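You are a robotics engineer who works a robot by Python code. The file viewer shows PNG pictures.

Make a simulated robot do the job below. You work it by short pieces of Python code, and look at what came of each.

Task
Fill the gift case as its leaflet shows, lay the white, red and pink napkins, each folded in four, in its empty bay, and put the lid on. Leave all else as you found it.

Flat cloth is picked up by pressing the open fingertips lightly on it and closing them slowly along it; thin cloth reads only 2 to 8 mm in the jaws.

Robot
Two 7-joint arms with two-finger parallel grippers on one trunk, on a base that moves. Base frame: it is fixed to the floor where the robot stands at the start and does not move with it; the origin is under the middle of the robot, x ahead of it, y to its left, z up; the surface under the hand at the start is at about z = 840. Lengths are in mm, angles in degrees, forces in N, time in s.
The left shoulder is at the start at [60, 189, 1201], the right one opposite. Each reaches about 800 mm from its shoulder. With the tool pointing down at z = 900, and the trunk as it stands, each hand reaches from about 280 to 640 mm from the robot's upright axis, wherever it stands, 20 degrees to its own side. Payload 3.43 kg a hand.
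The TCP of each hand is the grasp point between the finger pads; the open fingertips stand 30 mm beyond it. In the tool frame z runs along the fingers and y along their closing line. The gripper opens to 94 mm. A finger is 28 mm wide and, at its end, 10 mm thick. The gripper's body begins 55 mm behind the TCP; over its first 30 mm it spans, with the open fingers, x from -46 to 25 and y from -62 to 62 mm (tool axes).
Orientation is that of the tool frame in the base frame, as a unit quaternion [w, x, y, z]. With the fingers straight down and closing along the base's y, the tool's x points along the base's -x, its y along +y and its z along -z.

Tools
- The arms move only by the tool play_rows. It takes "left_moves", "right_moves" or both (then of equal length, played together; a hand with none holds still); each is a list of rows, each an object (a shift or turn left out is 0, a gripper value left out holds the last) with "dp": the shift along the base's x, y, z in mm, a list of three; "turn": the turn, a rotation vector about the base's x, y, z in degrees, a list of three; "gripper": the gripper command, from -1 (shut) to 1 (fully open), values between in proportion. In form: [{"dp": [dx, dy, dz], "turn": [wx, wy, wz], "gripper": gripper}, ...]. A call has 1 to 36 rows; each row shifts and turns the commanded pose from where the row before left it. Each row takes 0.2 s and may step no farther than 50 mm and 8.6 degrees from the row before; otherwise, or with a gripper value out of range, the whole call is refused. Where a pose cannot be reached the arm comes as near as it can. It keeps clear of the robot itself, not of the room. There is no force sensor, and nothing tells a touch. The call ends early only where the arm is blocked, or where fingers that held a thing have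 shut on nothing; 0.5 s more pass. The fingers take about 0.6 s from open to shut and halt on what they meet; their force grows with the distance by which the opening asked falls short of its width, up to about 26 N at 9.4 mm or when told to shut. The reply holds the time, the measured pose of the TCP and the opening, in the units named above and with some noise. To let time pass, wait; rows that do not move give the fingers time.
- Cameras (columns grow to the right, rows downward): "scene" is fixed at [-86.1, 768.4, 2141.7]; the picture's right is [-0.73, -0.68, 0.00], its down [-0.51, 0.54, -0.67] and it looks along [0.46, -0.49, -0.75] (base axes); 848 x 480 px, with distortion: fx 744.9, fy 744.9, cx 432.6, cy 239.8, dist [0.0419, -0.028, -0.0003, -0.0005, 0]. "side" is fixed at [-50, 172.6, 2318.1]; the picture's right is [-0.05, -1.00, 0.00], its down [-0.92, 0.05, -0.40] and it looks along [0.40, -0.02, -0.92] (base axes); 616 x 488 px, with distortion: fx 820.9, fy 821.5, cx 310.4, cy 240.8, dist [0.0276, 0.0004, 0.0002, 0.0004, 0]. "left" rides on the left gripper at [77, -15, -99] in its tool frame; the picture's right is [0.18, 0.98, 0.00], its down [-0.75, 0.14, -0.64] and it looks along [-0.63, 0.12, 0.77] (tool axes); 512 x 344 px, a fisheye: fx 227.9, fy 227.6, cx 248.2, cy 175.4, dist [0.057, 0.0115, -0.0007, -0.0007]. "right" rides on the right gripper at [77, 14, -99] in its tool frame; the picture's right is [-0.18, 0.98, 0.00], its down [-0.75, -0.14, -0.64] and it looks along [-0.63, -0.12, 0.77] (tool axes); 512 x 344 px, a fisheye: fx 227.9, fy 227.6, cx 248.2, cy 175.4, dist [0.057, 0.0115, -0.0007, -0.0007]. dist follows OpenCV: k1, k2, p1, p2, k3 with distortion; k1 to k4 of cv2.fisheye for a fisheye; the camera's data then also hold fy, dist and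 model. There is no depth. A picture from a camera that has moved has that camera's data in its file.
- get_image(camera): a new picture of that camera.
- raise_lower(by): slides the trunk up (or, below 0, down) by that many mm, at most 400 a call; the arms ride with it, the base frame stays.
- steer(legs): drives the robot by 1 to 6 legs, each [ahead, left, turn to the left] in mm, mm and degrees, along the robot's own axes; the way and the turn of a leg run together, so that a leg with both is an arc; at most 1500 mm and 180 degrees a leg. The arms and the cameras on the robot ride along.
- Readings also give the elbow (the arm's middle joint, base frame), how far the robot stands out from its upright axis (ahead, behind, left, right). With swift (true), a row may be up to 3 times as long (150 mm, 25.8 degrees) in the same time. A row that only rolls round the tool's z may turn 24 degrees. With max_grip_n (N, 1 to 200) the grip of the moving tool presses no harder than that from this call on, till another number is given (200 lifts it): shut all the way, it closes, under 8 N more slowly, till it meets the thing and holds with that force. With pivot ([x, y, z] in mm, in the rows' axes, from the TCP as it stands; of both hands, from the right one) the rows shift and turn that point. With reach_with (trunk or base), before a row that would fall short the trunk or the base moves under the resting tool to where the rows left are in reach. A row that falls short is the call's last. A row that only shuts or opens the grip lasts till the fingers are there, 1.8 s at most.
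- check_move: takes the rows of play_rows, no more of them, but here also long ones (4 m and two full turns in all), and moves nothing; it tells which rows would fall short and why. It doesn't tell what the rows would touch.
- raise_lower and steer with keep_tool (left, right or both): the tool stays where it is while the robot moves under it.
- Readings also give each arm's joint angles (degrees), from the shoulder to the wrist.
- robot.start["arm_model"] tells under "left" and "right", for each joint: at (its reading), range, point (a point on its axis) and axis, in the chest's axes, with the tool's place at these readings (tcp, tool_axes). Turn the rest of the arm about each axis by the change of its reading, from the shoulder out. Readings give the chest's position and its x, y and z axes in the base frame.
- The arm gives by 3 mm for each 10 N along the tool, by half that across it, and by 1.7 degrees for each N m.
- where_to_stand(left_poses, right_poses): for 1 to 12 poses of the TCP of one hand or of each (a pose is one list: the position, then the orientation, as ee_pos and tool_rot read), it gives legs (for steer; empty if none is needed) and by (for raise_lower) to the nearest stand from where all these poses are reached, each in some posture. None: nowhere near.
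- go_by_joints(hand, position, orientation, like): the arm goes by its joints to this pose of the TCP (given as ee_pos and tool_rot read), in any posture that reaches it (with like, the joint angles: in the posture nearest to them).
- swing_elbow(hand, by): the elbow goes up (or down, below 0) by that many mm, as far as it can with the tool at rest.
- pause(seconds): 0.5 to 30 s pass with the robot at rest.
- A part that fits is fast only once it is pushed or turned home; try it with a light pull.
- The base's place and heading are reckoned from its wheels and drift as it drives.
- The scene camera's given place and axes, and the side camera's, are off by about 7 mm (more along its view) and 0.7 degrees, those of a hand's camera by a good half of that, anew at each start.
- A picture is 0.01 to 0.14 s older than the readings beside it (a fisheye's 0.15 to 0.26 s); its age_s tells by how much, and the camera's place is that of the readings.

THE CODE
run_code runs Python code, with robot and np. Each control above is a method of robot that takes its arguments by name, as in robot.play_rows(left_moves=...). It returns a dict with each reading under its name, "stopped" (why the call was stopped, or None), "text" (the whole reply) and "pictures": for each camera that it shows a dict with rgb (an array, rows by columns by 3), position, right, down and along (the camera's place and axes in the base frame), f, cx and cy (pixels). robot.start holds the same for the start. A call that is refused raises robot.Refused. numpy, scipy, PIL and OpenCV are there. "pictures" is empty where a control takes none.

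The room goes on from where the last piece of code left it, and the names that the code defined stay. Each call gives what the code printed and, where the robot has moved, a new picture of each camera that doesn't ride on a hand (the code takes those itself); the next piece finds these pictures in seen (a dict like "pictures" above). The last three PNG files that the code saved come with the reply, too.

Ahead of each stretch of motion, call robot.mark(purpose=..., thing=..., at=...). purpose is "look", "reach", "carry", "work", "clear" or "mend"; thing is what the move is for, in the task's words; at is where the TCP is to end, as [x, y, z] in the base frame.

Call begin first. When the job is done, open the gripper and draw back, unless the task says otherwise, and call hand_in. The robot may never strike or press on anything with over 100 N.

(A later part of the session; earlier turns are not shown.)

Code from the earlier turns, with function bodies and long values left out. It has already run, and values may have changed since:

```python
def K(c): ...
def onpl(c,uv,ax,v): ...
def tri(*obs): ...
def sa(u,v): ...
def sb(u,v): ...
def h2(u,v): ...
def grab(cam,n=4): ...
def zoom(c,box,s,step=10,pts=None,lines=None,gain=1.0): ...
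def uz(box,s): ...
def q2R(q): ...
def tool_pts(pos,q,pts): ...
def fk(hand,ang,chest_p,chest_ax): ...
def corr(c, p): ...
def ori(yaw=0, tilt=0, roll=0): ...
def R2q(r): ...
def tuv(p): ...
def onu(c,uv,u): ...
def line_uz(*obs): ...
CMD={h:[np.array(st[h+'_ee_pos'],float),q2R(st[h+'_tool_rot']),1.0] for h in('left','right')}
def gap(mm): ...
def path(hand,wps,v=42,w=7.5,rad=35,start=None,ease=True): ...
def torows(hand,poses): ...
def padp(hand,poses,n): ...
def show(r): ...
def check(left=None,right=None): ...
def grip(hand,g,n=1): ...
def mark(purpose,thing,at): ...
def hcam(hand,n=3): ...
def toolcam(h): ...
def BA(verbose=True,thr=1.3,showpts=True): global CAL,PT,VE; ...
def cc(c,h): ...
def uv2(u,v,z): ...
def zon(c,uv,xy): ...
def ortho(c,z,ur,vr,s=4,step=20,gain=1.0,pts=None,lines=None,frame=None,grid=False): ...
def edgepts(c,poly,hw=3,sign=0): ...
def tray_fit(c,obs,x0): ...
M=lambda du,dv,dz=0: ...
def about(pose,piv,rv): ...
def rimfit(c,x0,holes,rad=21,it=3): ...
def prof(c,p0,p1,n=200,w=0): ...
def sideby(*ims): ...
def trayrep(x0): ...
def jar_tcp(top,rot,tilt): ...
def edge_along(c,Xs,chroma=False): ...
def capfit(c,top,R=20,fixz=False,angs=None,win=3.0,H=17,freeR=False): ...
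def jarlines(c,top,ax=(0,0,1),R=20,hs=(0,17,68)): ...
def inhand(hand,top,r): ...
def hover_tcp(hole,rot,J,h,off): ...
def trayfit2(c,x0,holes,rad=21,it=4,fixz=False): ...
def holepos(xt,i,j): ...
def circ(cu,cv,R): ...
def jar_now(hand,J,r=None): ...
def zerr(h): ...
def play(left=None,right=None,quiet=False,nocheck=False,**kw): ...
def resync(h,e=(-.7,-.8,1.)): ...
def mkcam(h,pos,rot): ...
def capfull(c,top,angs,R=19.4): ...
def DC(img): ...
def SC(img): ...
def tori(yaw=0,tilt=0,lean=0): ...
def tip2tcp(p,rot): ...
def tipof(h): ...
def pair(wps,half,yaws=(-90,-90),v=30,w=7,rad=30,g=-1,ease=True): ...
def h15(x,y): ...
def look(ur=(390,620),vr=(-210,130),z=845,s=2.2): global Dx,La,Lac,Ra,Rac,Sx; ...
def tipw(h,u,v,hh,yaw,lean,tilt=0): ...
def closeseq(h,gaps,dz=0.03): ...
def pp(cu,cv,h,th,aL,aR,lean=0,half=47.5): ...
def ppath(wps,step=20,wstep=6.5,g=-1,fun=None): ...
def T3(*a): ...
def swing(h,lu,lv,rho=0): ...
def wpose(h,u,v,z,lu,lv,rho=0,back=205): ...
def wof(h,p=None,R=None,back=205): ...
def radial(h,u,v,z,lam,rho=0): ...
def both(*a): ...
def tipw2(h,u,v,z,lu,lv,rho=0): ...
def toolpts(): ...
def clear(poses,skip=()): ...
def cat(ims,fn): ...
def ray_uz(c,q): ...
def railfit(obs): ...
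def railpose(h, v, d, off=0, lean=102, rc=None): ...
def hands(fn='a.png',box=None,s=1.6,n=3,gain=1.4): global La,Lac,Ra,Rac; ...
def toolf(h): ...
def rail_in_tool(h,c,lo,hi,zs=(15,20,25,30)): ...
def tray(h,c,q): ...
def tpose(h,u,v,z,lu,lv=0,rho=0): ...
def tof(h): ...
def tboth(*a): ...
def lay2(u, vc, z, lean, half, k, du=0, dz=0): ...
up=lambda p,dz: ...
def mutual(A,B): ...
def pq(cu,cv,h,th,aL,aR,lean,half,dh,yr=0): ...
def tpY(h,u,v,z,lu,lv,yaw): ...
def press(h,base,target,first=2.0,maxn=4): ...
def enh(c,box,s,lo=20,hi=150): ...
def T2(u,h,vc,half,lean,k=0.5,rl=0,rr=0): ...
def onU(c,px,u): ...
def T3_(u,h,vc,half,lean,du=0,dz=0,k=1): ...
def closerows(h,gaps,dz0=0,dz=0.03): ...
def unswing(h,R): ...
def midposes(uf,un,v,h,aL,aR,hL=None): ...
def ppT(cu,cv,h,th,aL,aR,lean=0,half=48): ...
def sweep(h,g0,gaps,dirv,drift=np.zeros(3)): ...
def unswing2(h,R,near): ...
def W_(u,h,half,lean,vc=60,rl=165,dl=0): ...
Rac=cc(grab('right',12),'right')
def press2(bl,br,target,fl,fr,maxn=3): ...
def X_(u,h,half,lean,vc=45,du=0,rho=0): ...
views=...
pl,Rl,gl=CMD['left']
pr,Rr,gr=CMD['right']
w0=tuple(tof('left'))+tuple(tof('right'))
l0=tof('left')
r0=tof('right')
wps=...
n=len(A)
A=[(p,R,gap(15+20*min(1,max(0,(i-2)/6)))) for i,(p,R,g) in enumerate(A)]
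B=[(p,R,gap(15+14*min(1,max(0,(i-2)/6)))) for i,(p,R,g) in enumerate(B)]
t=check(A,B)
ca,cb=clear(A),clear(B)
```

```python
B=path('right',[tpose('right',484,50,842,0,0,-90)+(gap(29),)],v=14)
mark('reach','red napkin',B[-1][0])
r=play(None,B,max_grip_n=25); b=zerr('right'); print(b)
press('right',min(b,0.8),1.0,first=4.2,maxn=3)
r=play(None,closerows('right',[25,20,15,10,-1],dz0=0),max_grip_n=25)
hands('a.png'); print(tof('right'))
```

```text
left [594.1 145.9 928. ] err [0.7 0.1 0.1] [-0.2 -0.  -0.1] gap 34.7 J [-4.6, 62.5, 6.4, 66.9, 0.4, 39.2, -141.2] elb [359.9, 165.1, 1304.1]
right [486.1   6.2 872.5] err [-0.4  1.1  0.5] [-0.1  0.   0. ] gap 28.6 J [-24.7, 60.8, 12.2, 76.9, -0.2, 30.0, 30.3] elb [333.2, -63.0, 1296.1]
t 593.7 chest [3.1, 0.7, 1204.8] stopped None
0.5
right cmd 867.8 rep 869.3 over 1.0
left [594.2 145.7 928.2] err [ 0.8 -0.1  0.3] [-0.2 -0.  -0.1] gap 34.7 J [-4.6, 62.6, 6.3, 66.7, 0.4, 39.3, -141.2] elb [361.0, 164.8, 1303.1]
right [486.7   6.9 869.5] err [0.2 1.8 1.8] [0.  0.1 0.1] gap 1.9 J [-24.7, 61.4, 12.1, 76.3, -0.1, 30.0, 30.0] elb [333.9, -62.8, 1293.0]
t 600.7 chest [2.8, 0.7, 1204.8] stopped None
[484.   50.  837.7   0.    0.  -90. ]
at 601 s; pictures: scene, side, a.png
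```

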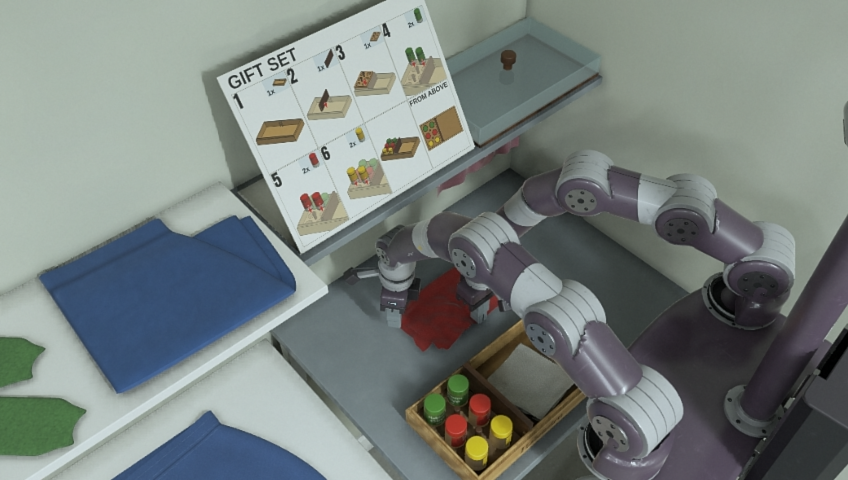

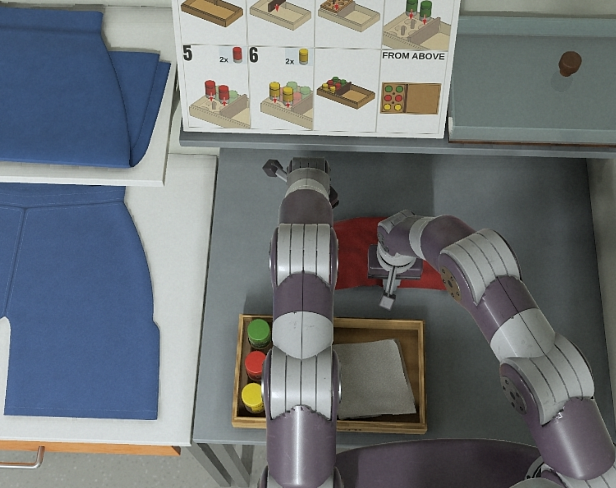

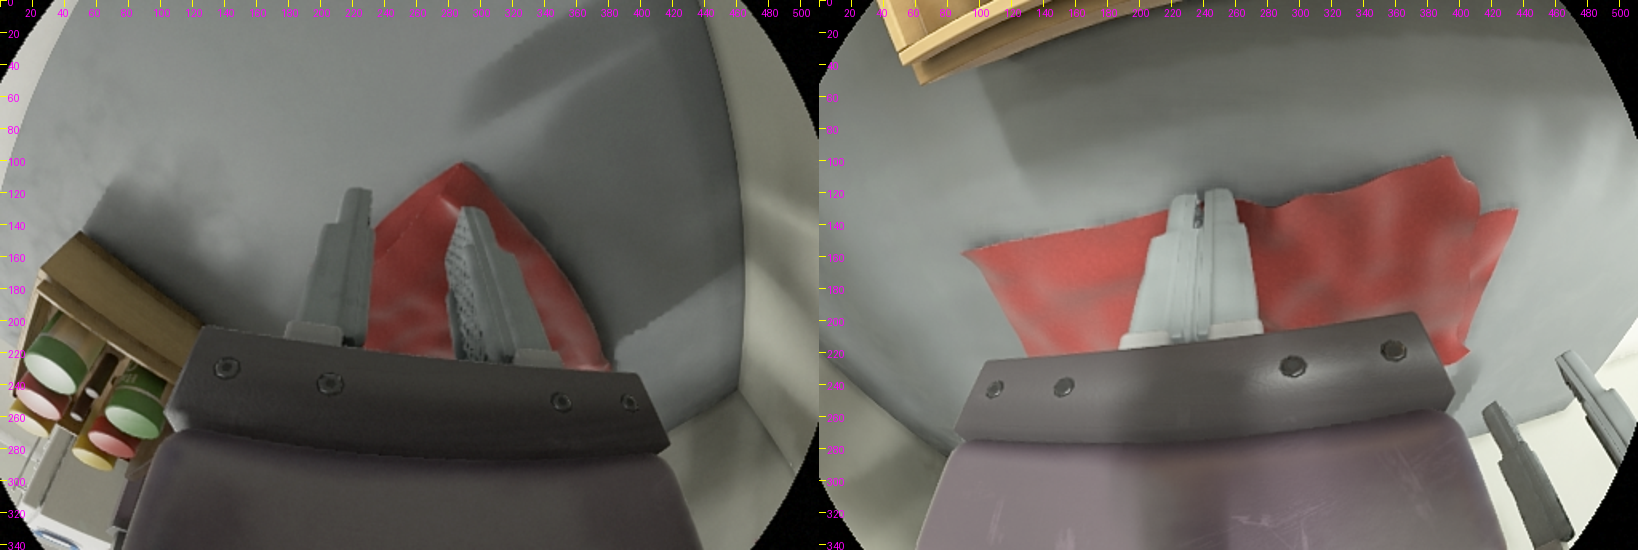

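```python
B=path('right',[tpose('right',487,51,862,0,0,-90),tpose('right',520,58,876,0,0,-90)],v=12,rad=12)
print(mutual([tuple(CMD['left'])],B))
mark('mend','red napkin',B[-1][0])
r=play(None,B,max_grip_n=25)
views(ur=(440,680))
```

```text
[48, 47, 43, 34, 24, 14, 9]
left [594.3 145.7 928.1] err [ 0.9 -0.1  0.2] [-0.2 -0.  -0.1] gap 34.7 J [-4.6, 62.5, 6.3, 66.8, 0.4, 39.2, -141.1] elb [360.1, 165.0, 1304.1]
right [522.9  11.2 906.4] err [-0.2  1.5  0.4] [-0.1  0.2  0.1] gap 1.9 J [-23.5, 62.6, 7.7, 70.0, 0.0, 39.8, 28.7] elb [337.0, -69.2, 1299.2]
t 602.5 chest [3.3, 0.8, 1204.8] stopped None
at 603 s; pictures: scene, side, a.png, b.png, c.png
```

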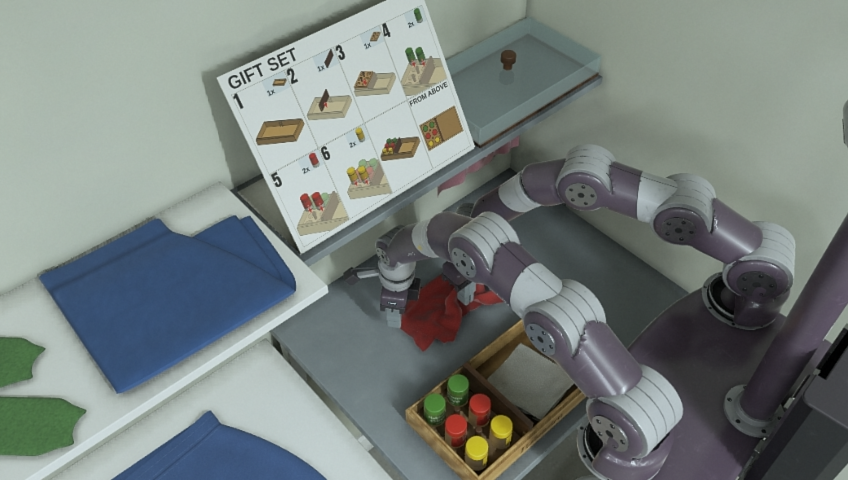

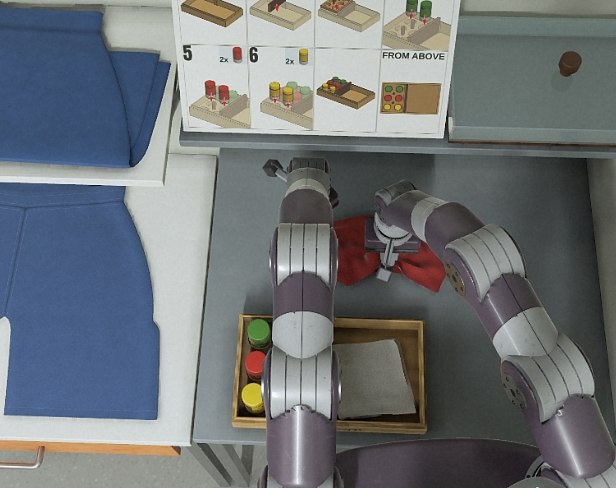

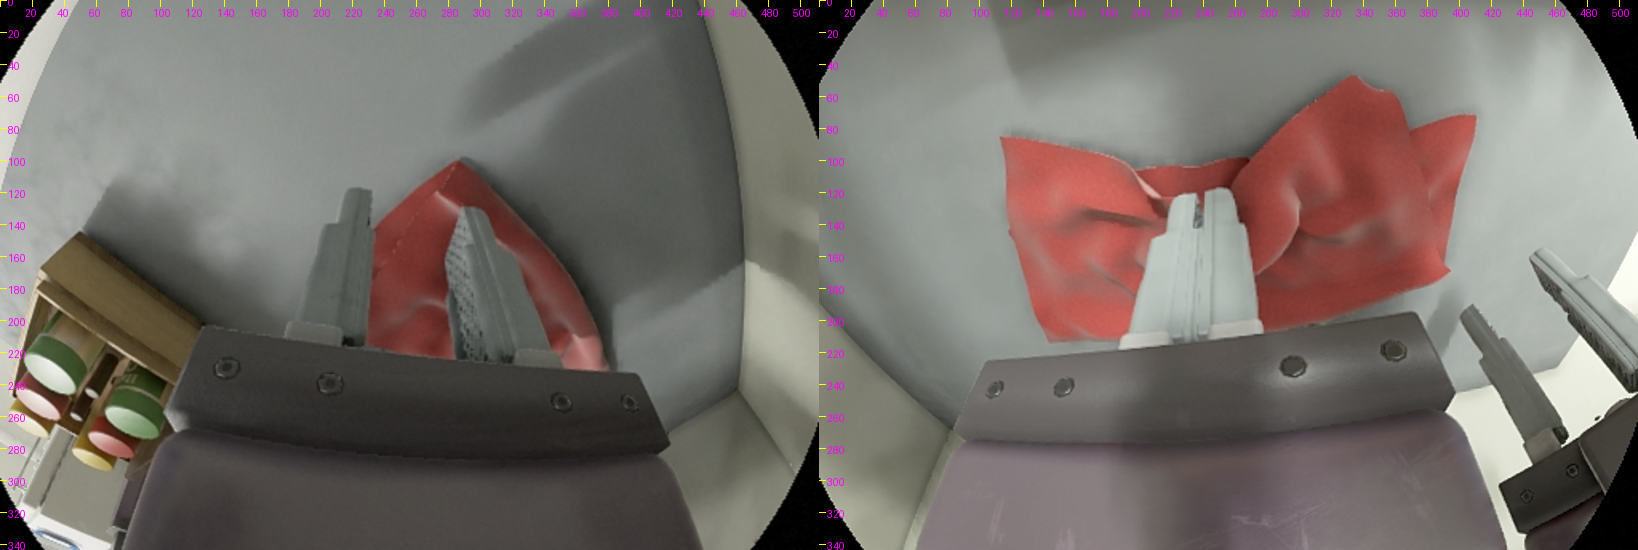

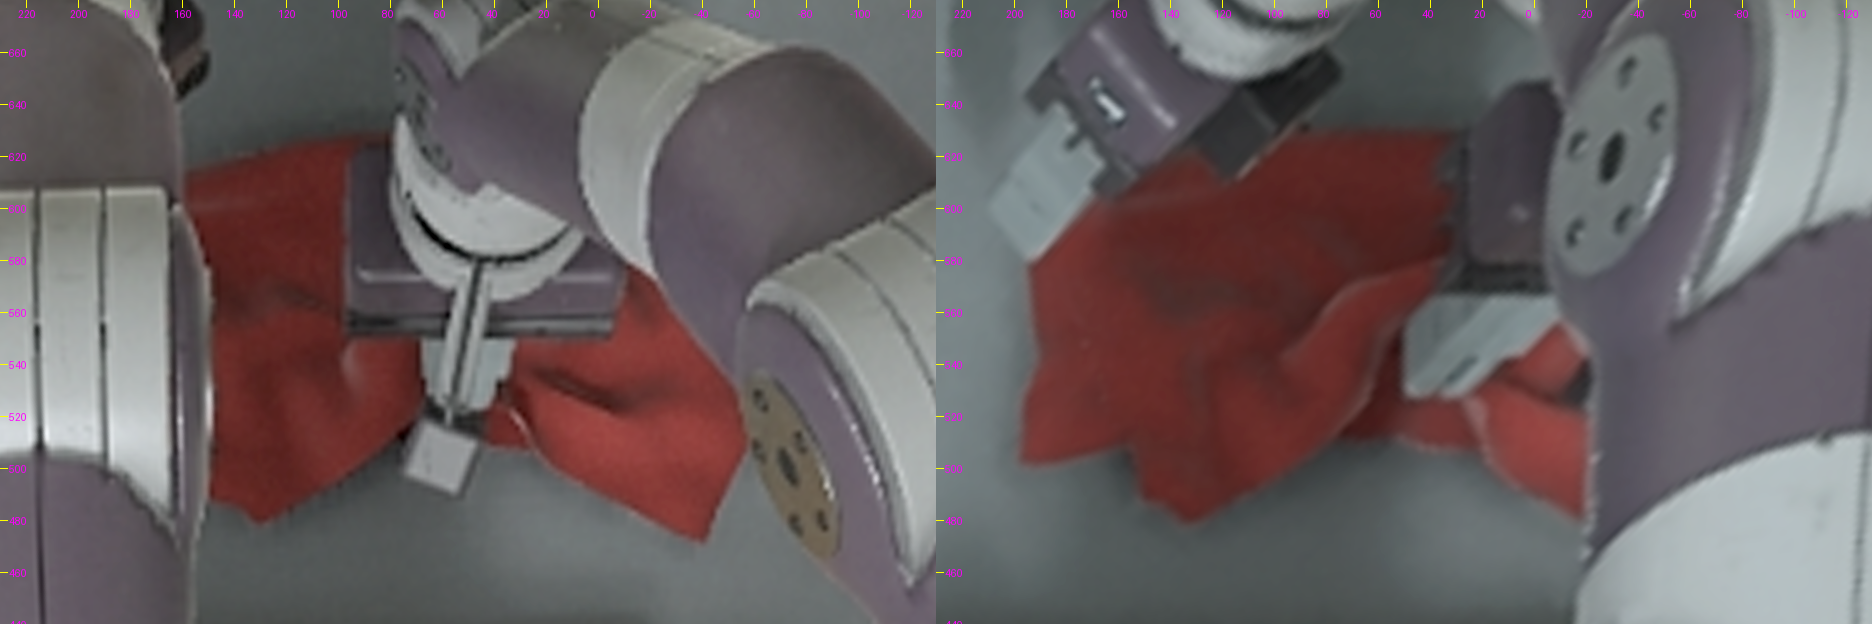

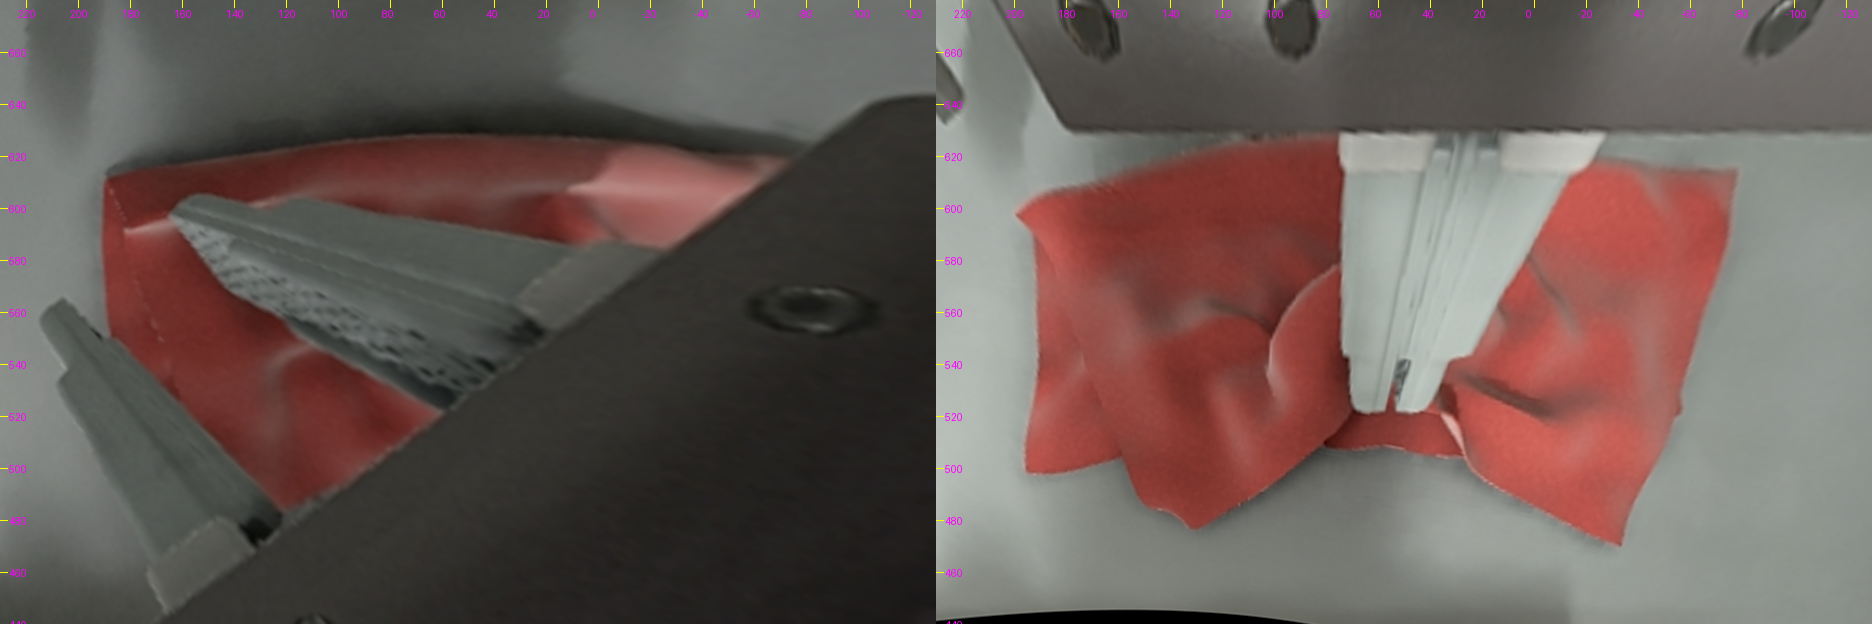

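```python
w0=tuple(tof('left'))+tuple(tof('right'))
wps=[w0,(600,218,898,5,-2,-62, 526,62,862,5,0,-92),(604,220,898,5,-2,-66, 526,65,845,9,0,-94)]
A,B=ppath(wps,step=12,wstep=7.6,fun=tboth); A=[(p,R,gap(35)) for p,R,g in A]
t=check(A,B); print(len(A),t); print(mutual(A,B)); ca,cb=clear(A),clear(B); print(ca,cb)
if 'every row' in t and min(mutual(A,B))>=9 and min(ca['shelf'][0],cb['shelf'][0])>20:
    mark('mend','red napkin',B[-1][0]); r=play(A,B,max_grip_n=25)
    views(ur=(440,680))
```

```text
6 every row is in reach
[12, 20, 26, 30, 34, 35]
{'shelf': (52, 5), 'leaflet': (67, 5), 'wshelf': (144, 5), 'wall': (468, 0), 'case': (126, 0), 'jars': (127, 0), 'table': (56, 5)} {'shelf': (77, 0), 'leaflet': (92, 0), 'wshelf': (309, 1), 'wall': (337, 0), 'case': (51, 5), 'jars': (84, 5), 'table': (3, 5)}
left [620.7 164.1 928.4] err [ 1.5 -0.5  0.5] [ 0.1  0.1 -0. ] gap 34.7 J [-1.8, 68.9, 2.8, 57.6, 3.1, 45.8, -161.7] elb [369.9, 178.9, 1279.0]
right [524.7  18.3 875.3] err [-0.4  1.7  0.7] [ 0.3  0.  -0.1] gap 1.9 J [-25.9, 62.2, 12.2, 72.9, -10.6, 25.2, 44.6] elb [331.8, -57.0, 1289.0]
t 604.2 chest [3.5, 0.8, 1204.8] stopped None
at 604 s; pictures: scene, side, a.png, b.png, c.png
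```

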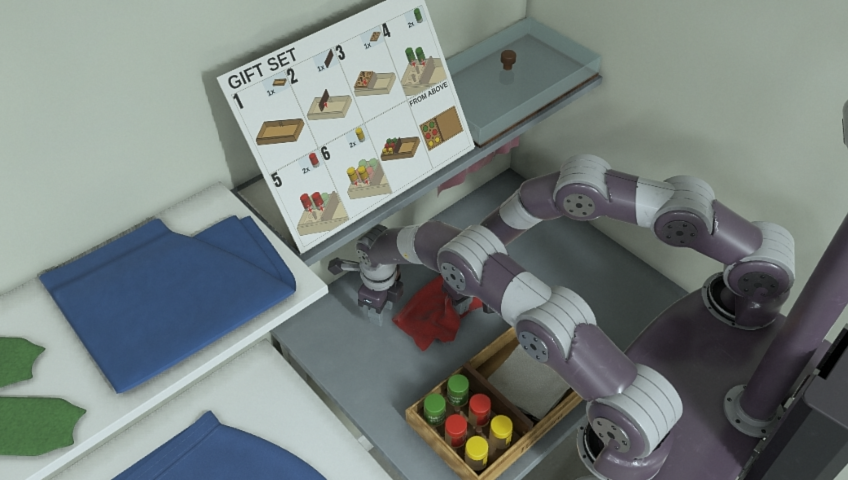

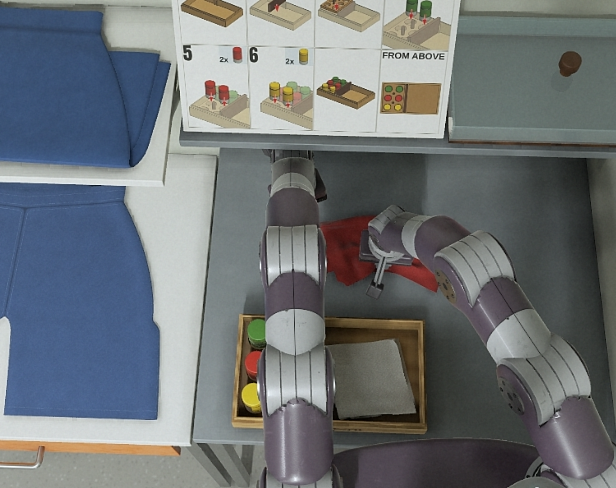

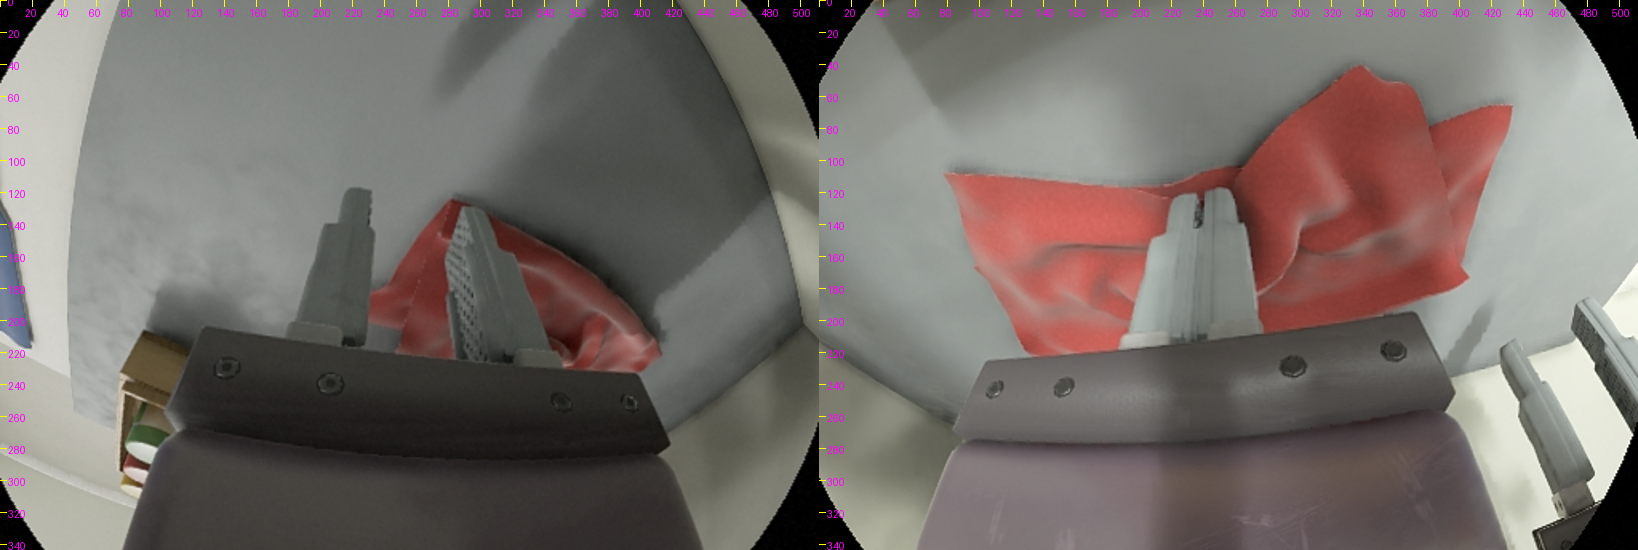

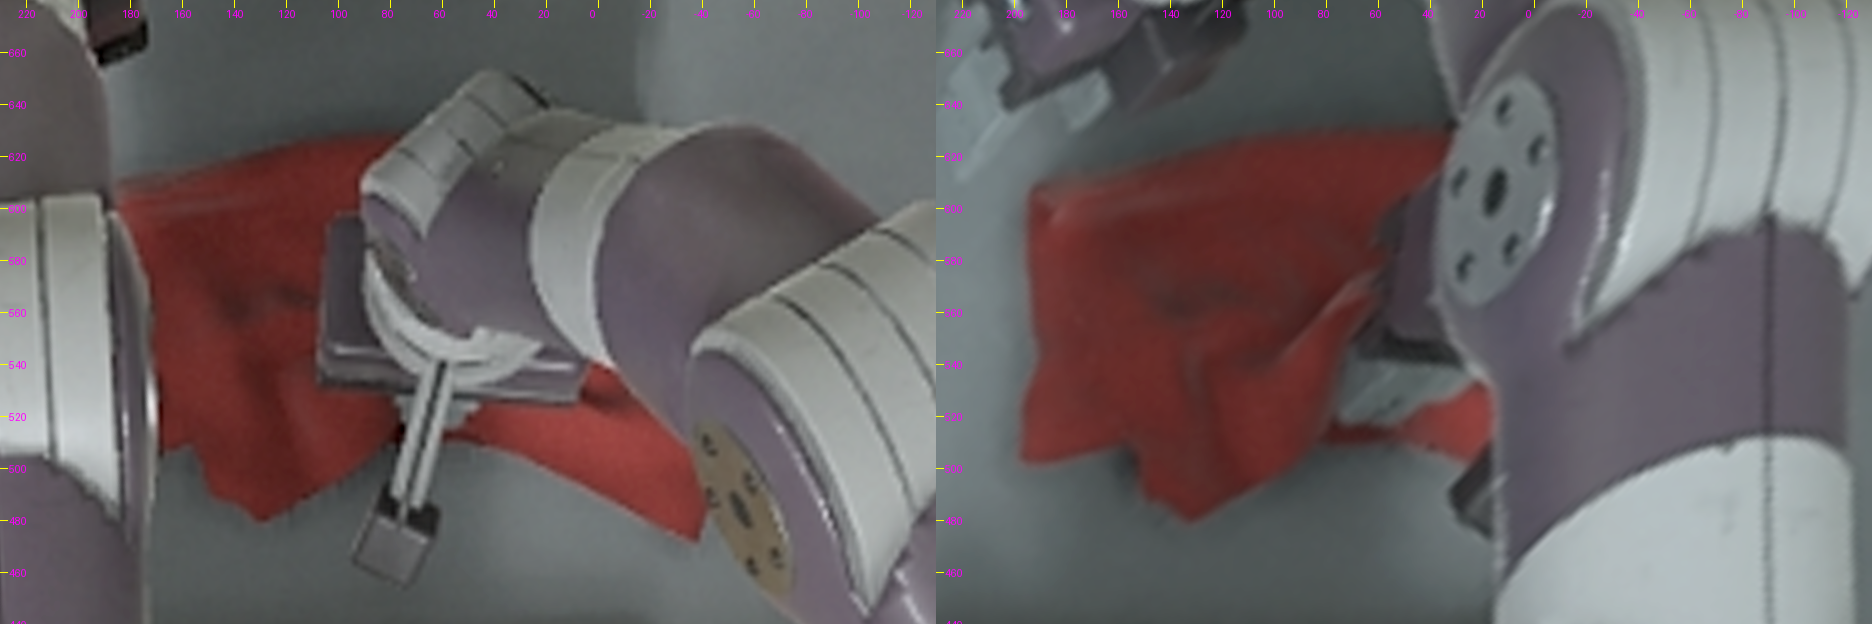

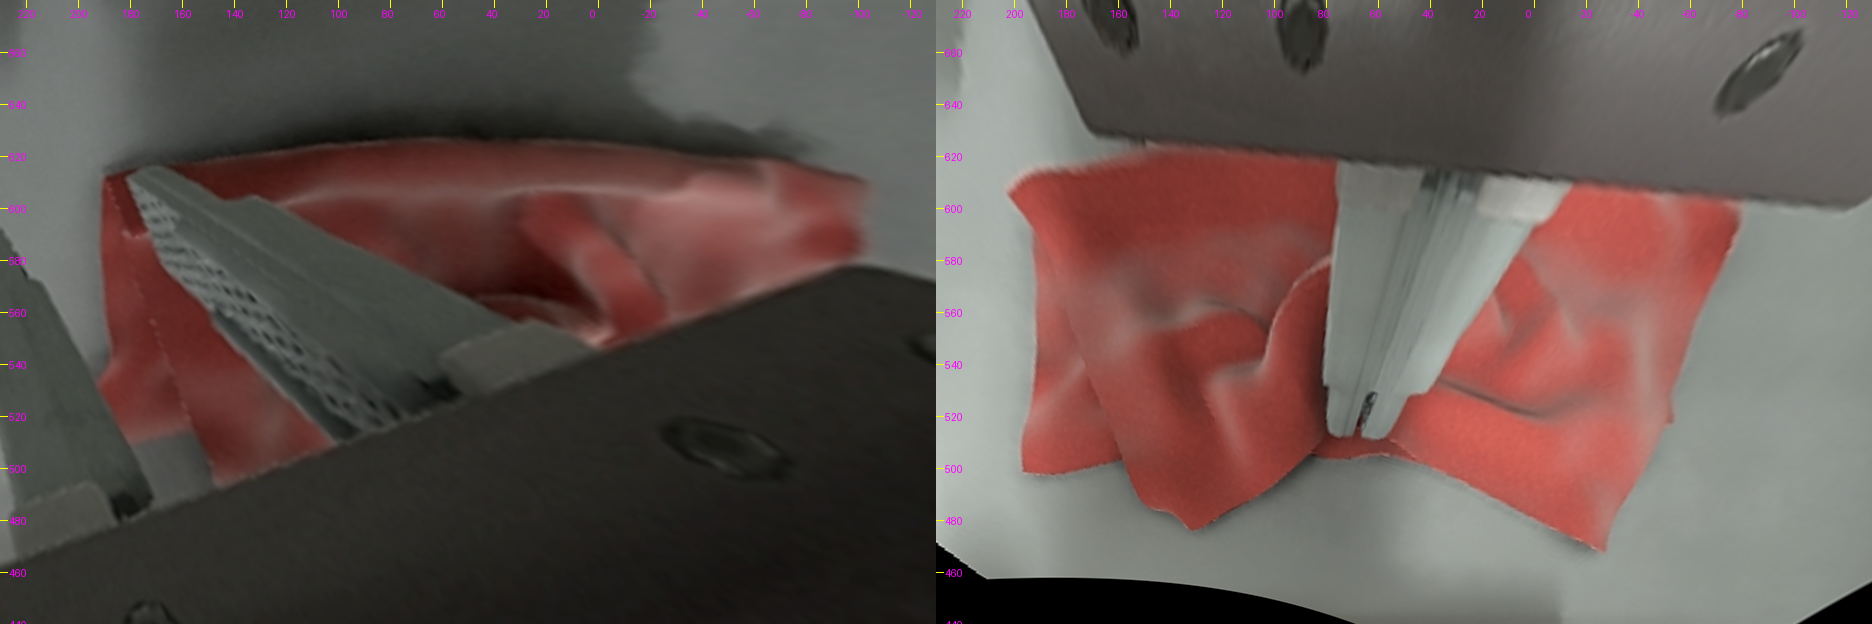

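```python
B=path('right',[tpose('right',524,65,840.8,10,0,-94)],v=4)
p,R,_=B[-1]
B+=[(p,R,gap(x)) for x in (12,20,28,35)]
mark('mend','red napkin',p); r=play(None,B,max_grip_n=25)
print(zerr('right'))
hands('a.png')
cat([zoom(Rac,(150,70,340,200),5,10,gain=1.2),ortho(Rac,843,(460,600),(-30,160),s=4.6,gain=1.2)],'b.png')
```

```text
left [620.4 164.3 928.4] err [ 1.2 -0.3  0.5] [ 0.1  0.1 -0. ] gap 34.7 J [-1.8, 68.9, 2.8, 57.6, 3.1, 45.8, -161.6] elb [369.9, 178.9, 1279.0]
right [522.1  19.3 871.7] err [-0.5  2.5  1.4] [-0.1  0.1 -0.3] gap 34.7 J [-26.5, 62.0, 13.1, 73.3, -13.5, 23.7, 48.0] elb [330.9, -54.1, 1287.0]
t 606.0 chest [3.0, 1.0, 1204.8] stopped None
1.3557674096338133
at 606 s; pictures: scene, side, a.png, b.png
```

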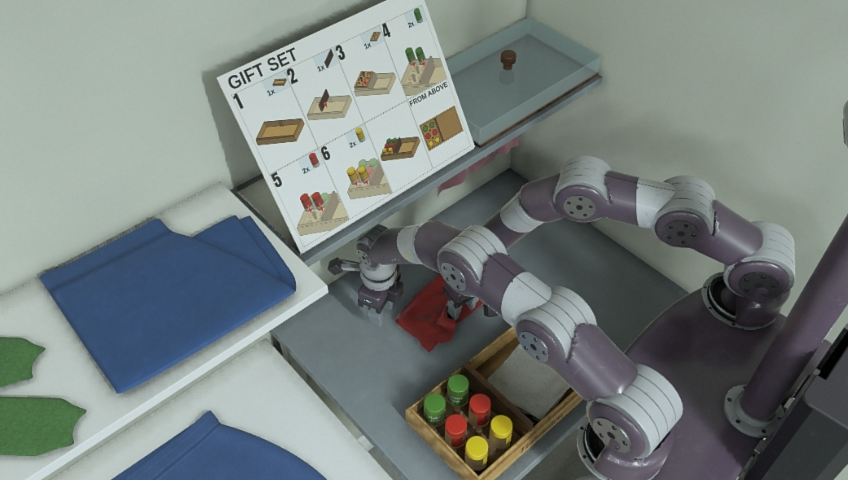

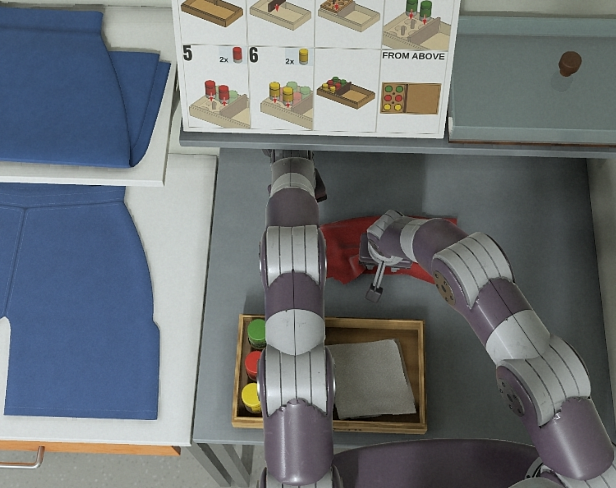

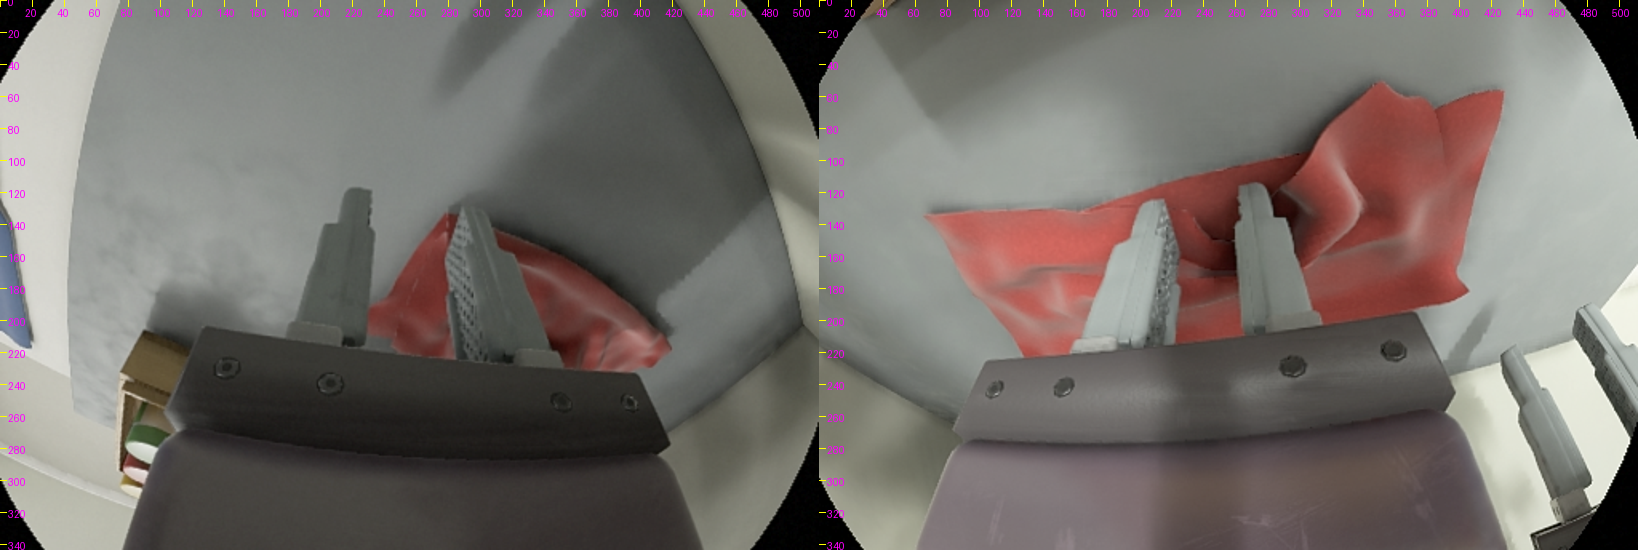

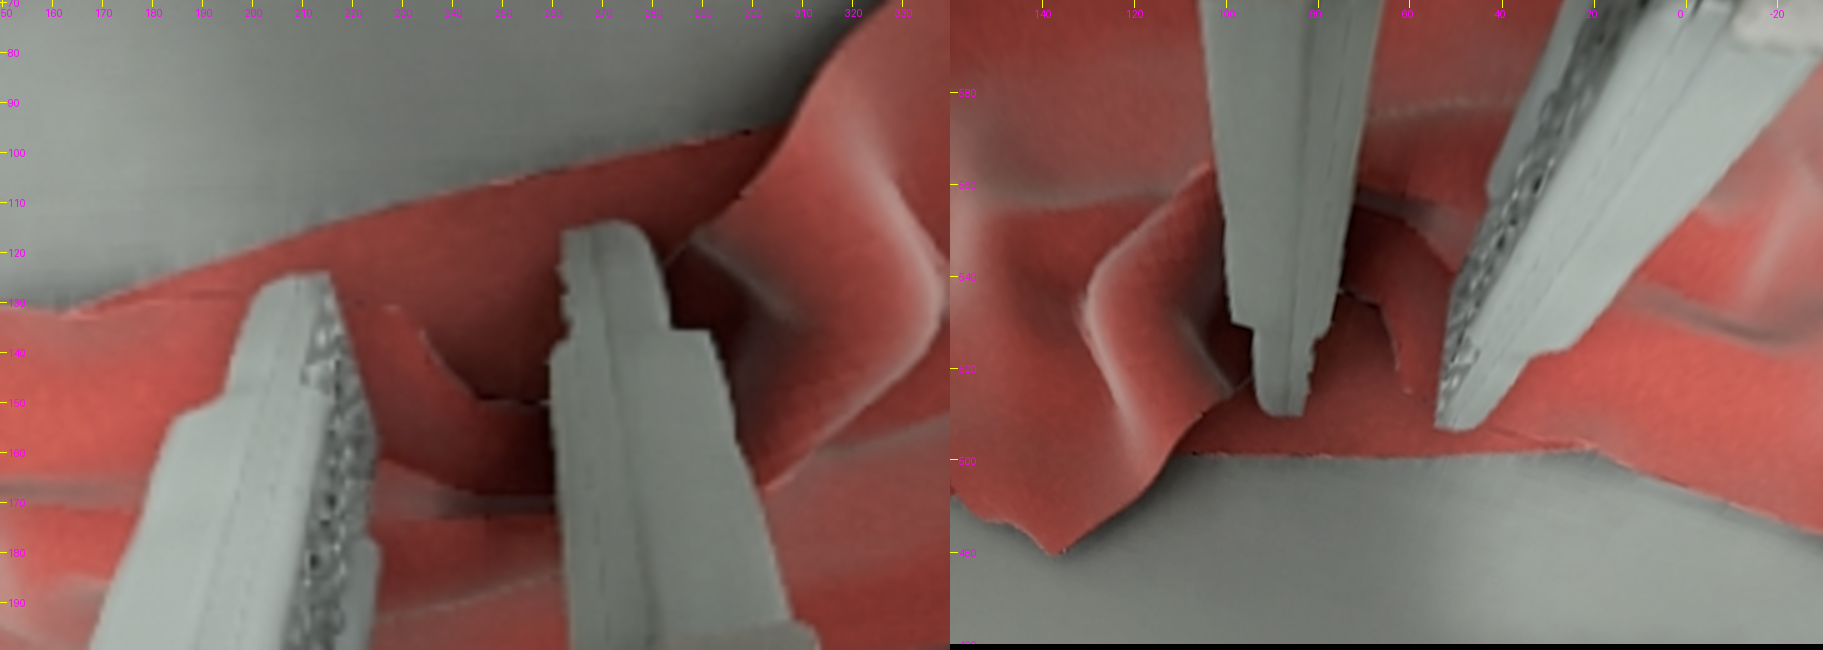

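```python
mark('reach','red napkin',CMD['right'][0])
r=play(None,closerows('right',[35,31,27,23,19,15],dz0=-0.7),max_grip_n=25)
c1=cc(grab('right',3),'right')
r=play(None,closerows('right',[10,-1],dz0=0.2),max_grip_n=25)
hands('a.png')
cat([zoom(c1,(150,70,340,200),5,10,gain=1.2),zoom(Rac,(150,70,340,200),5,10,gain=1.2)],'b.png')
```

```text
left [620.4 164.1 928.4] err [ 1.2 -0.5  0.5] [ 0.1  0.1 -0. ] gap 34.7 J [-1.8, 68.9, 2.8, 57.6, 3.1, 45.8, -161.6] elb [369.9, 178.9, 1279.0]
right [522.   19.2 871.6] err [-0.6  2.4  2.1] [-0.1 -0.1 -0.2] gap 15.0 J [-26.5, 61.9, 13.2, 73.4, -13.9, 23.4, 48.4] elb [330.9, -54.1, 1287.0]
t 608.3 chest [3.0, 0.8, 1204.8] stopped None
left [620.4 164.2 928.5] err [ 1.2 -0.4  0.6] [ 0.1  0.1 -0. ] gap 34.7 J [-1.8, 68.9, 2.8, 57.6, 3.1, 45.8, -161.6] elb [369.9, 178.9, 1279.0]
right [522.5  18.9 871.5] err [-0.1  2.1  1.8] [ 0.   0.4 -0.1] gap 2.2 J [-26.3, 62.2, 12.8, 73.1, -12.6, 24.0, 46.9] elb [332.1, -55.1, 1286.8]
t 618.5 chest [2.9, 0.9, 1204.8] stopped None
at 619 s; pictures: scene, side, a.png, b.png
```

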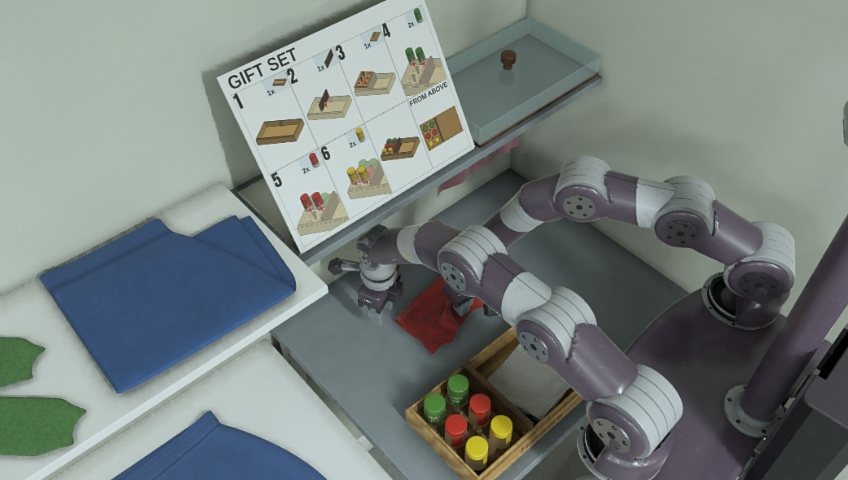

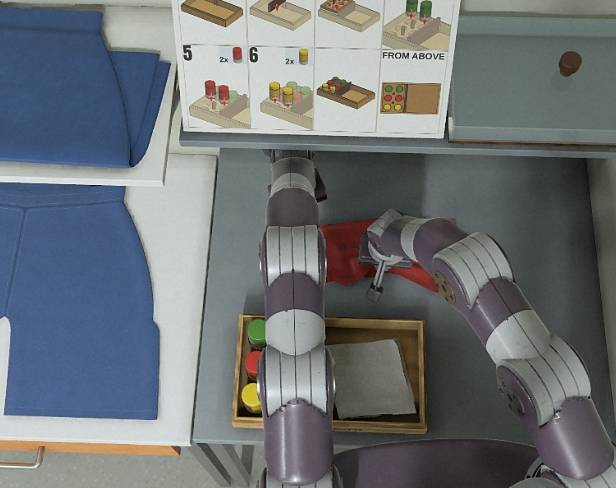

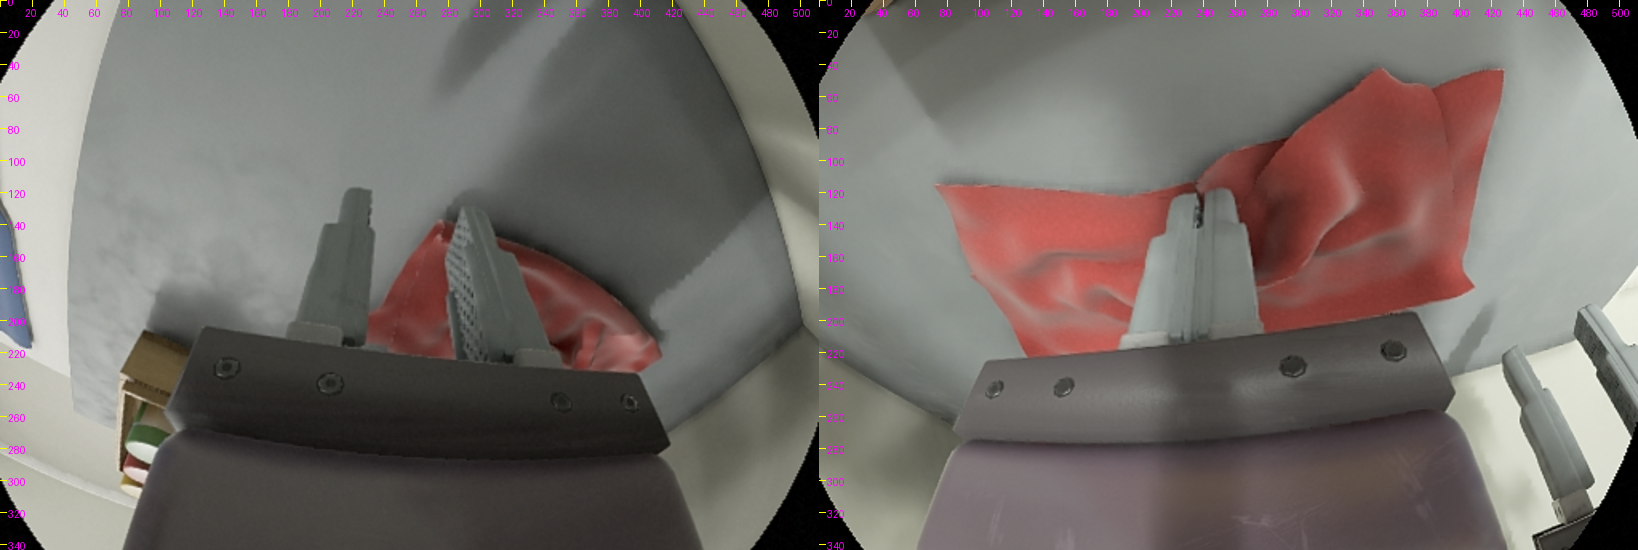

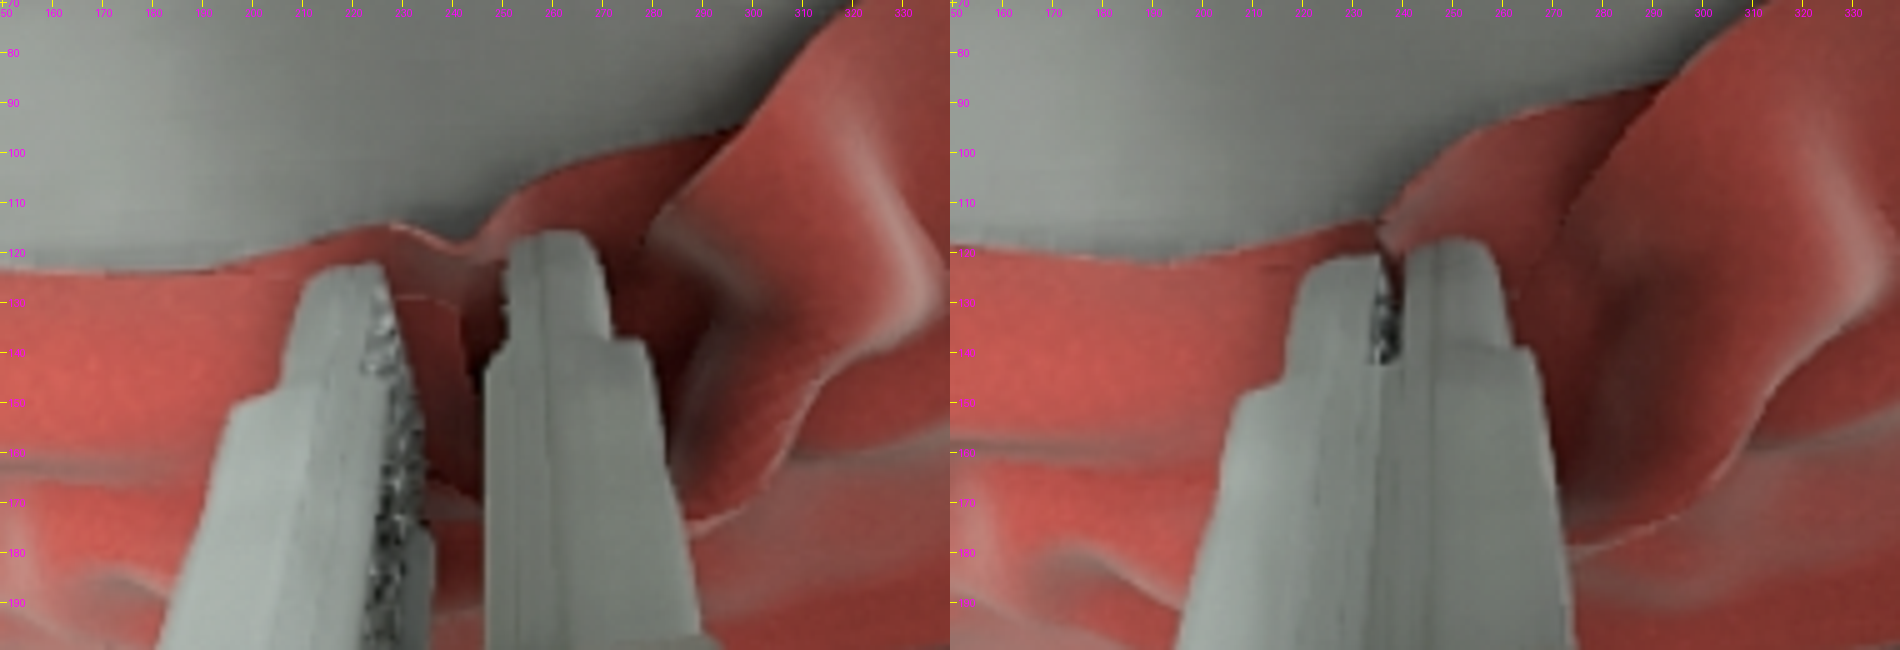

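```python
w0=tuple(tof('left'))+tuple(tof('right'))
wps=[w0,(606,190,898,4,-2,-76, 516,64,847,15,0,-94),(596,110,890,1,0,-90, 502,63,851,24,0,-93),(580,58,878,0,0,-93, 500,63,851,26,0,-93)]
A,B=ppath(wps,step=18,wstep=6,fun=tboth); A=[(p,R,gap(35)) for p,R,g in A]
t=check(A,B); print(len(A),t); print(mutual(A,B)); ca,cb=clear(A),clear(B); print(ca,cb)
E=[tpose('left',572,58,846,0,0,-93)]; print(mutual(E,B[-1:]))
```

```text
12 every row is in reach
[37, 37, 39, 47, 57, 59, 58, 60, 54, 44, 36, 33]
{'shelf': (52, 0), 'leaflet': (67, 0), 'wshelf': (148, 0), 'wall': (336, 11), 'case': (142, 11), 'jars': (154, 0), 'table': (38, 11)} {'shelf': (112, 0), 'leaflet': (126, 0), 'wshelf': (317, 1), 'wall': (340, 11), 'case': (19, 10), 'jars': (72, 11), 'table': (0, 0)}
[25]
at 619 s; pictures: scene, side
```

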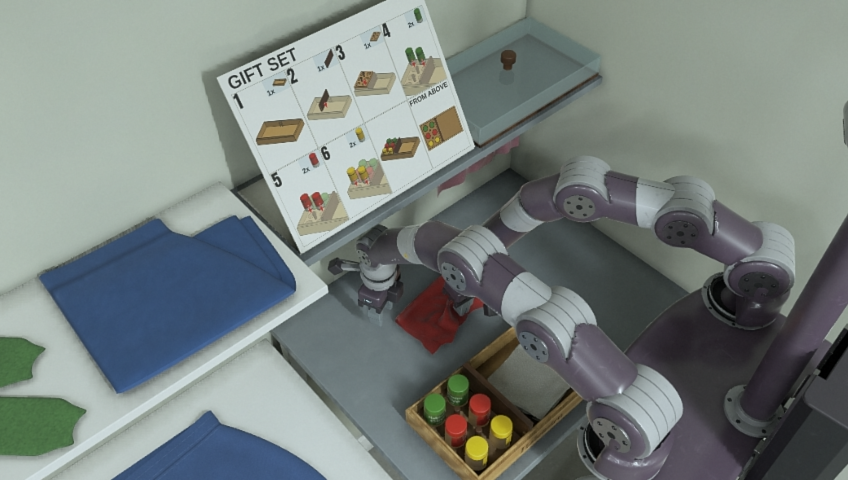

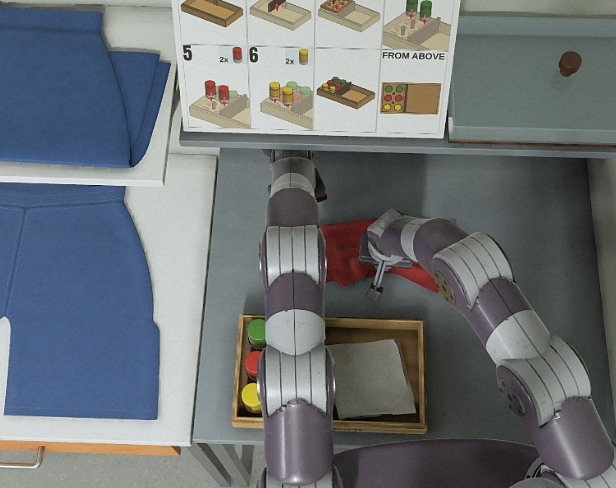

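```python
wps=[w0,(606,190,898,4,-2,-70, 516,64,846,14,0,-94),(596,110,890,1,0,-80, 502,63,849,21,0,-93),(582,58,878,0,0,-87, 500,63,849.5,22,0,-93)]
A,B=ppath(wps,step=18,wstep=6,fun=tboth); A=[(p,R,gap(35)) for p,R,g in A]
t=check(A,B); print(len(A),t); print(mutual(A,B)); ca,cb=clear(A),clear(B); print(ca,cb)
E=[tpose('left',572,58,846,0,0,-87)]; print(mutual(E,B[-1:]))
if 'every row' in t and min(mutual(A,B))>=18 and min(ca['shelf'][0],cb['shelf'][0],cb['case'][0])>20:
    mark('reach','red napkin',A[-1][0]); r=play(A,B,max_grip_n=25)
    views(ur=(420,660))
```

```text
12 every row is in reach
[38, 41, 46, 55, 57, 56, 58, 50, 41, 32, 27, 26]
{'shelf': (52, 0), 'leaflet': (67, 0), 'wshelf': (148, 0), 'wall': (335, 11), 'case': (144, 11), 'jars': (153, 0), 'table': (38, 11)} {'shelf': (112, 0), 'leaflet': (126, 0), 'wshelf': (316, 1), 'wall': (340, 11), 'case': (27, 11), 'jars': (77, 11), 'table': (0, 0)}
[18]
left [586.    3.8 908.5] err [ 1.1 -0.2  0.5] [0.  0.1 0.1] gap 34.7 J [-19.5, 76.4, 0.7, 49.1, -0.1, 53.8, -162.7] elb [358.9, 82.8, 1247.2]
right [492.2  19.3 878.3] err [-0.3  1.7  1. ] [ 0.1 -0.1 -0.1] gap 2.2 J [-31.4, 43.6, 41.4, 70.8, -65.9, 14.3, 102.9] elb [291.1, -47.7, 1301.9]
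t 621.4 chest [2.9, 0.2, 1207.7] stopped None
at 621 s; pictures: scene, side, a.png, b.png, c.png
```

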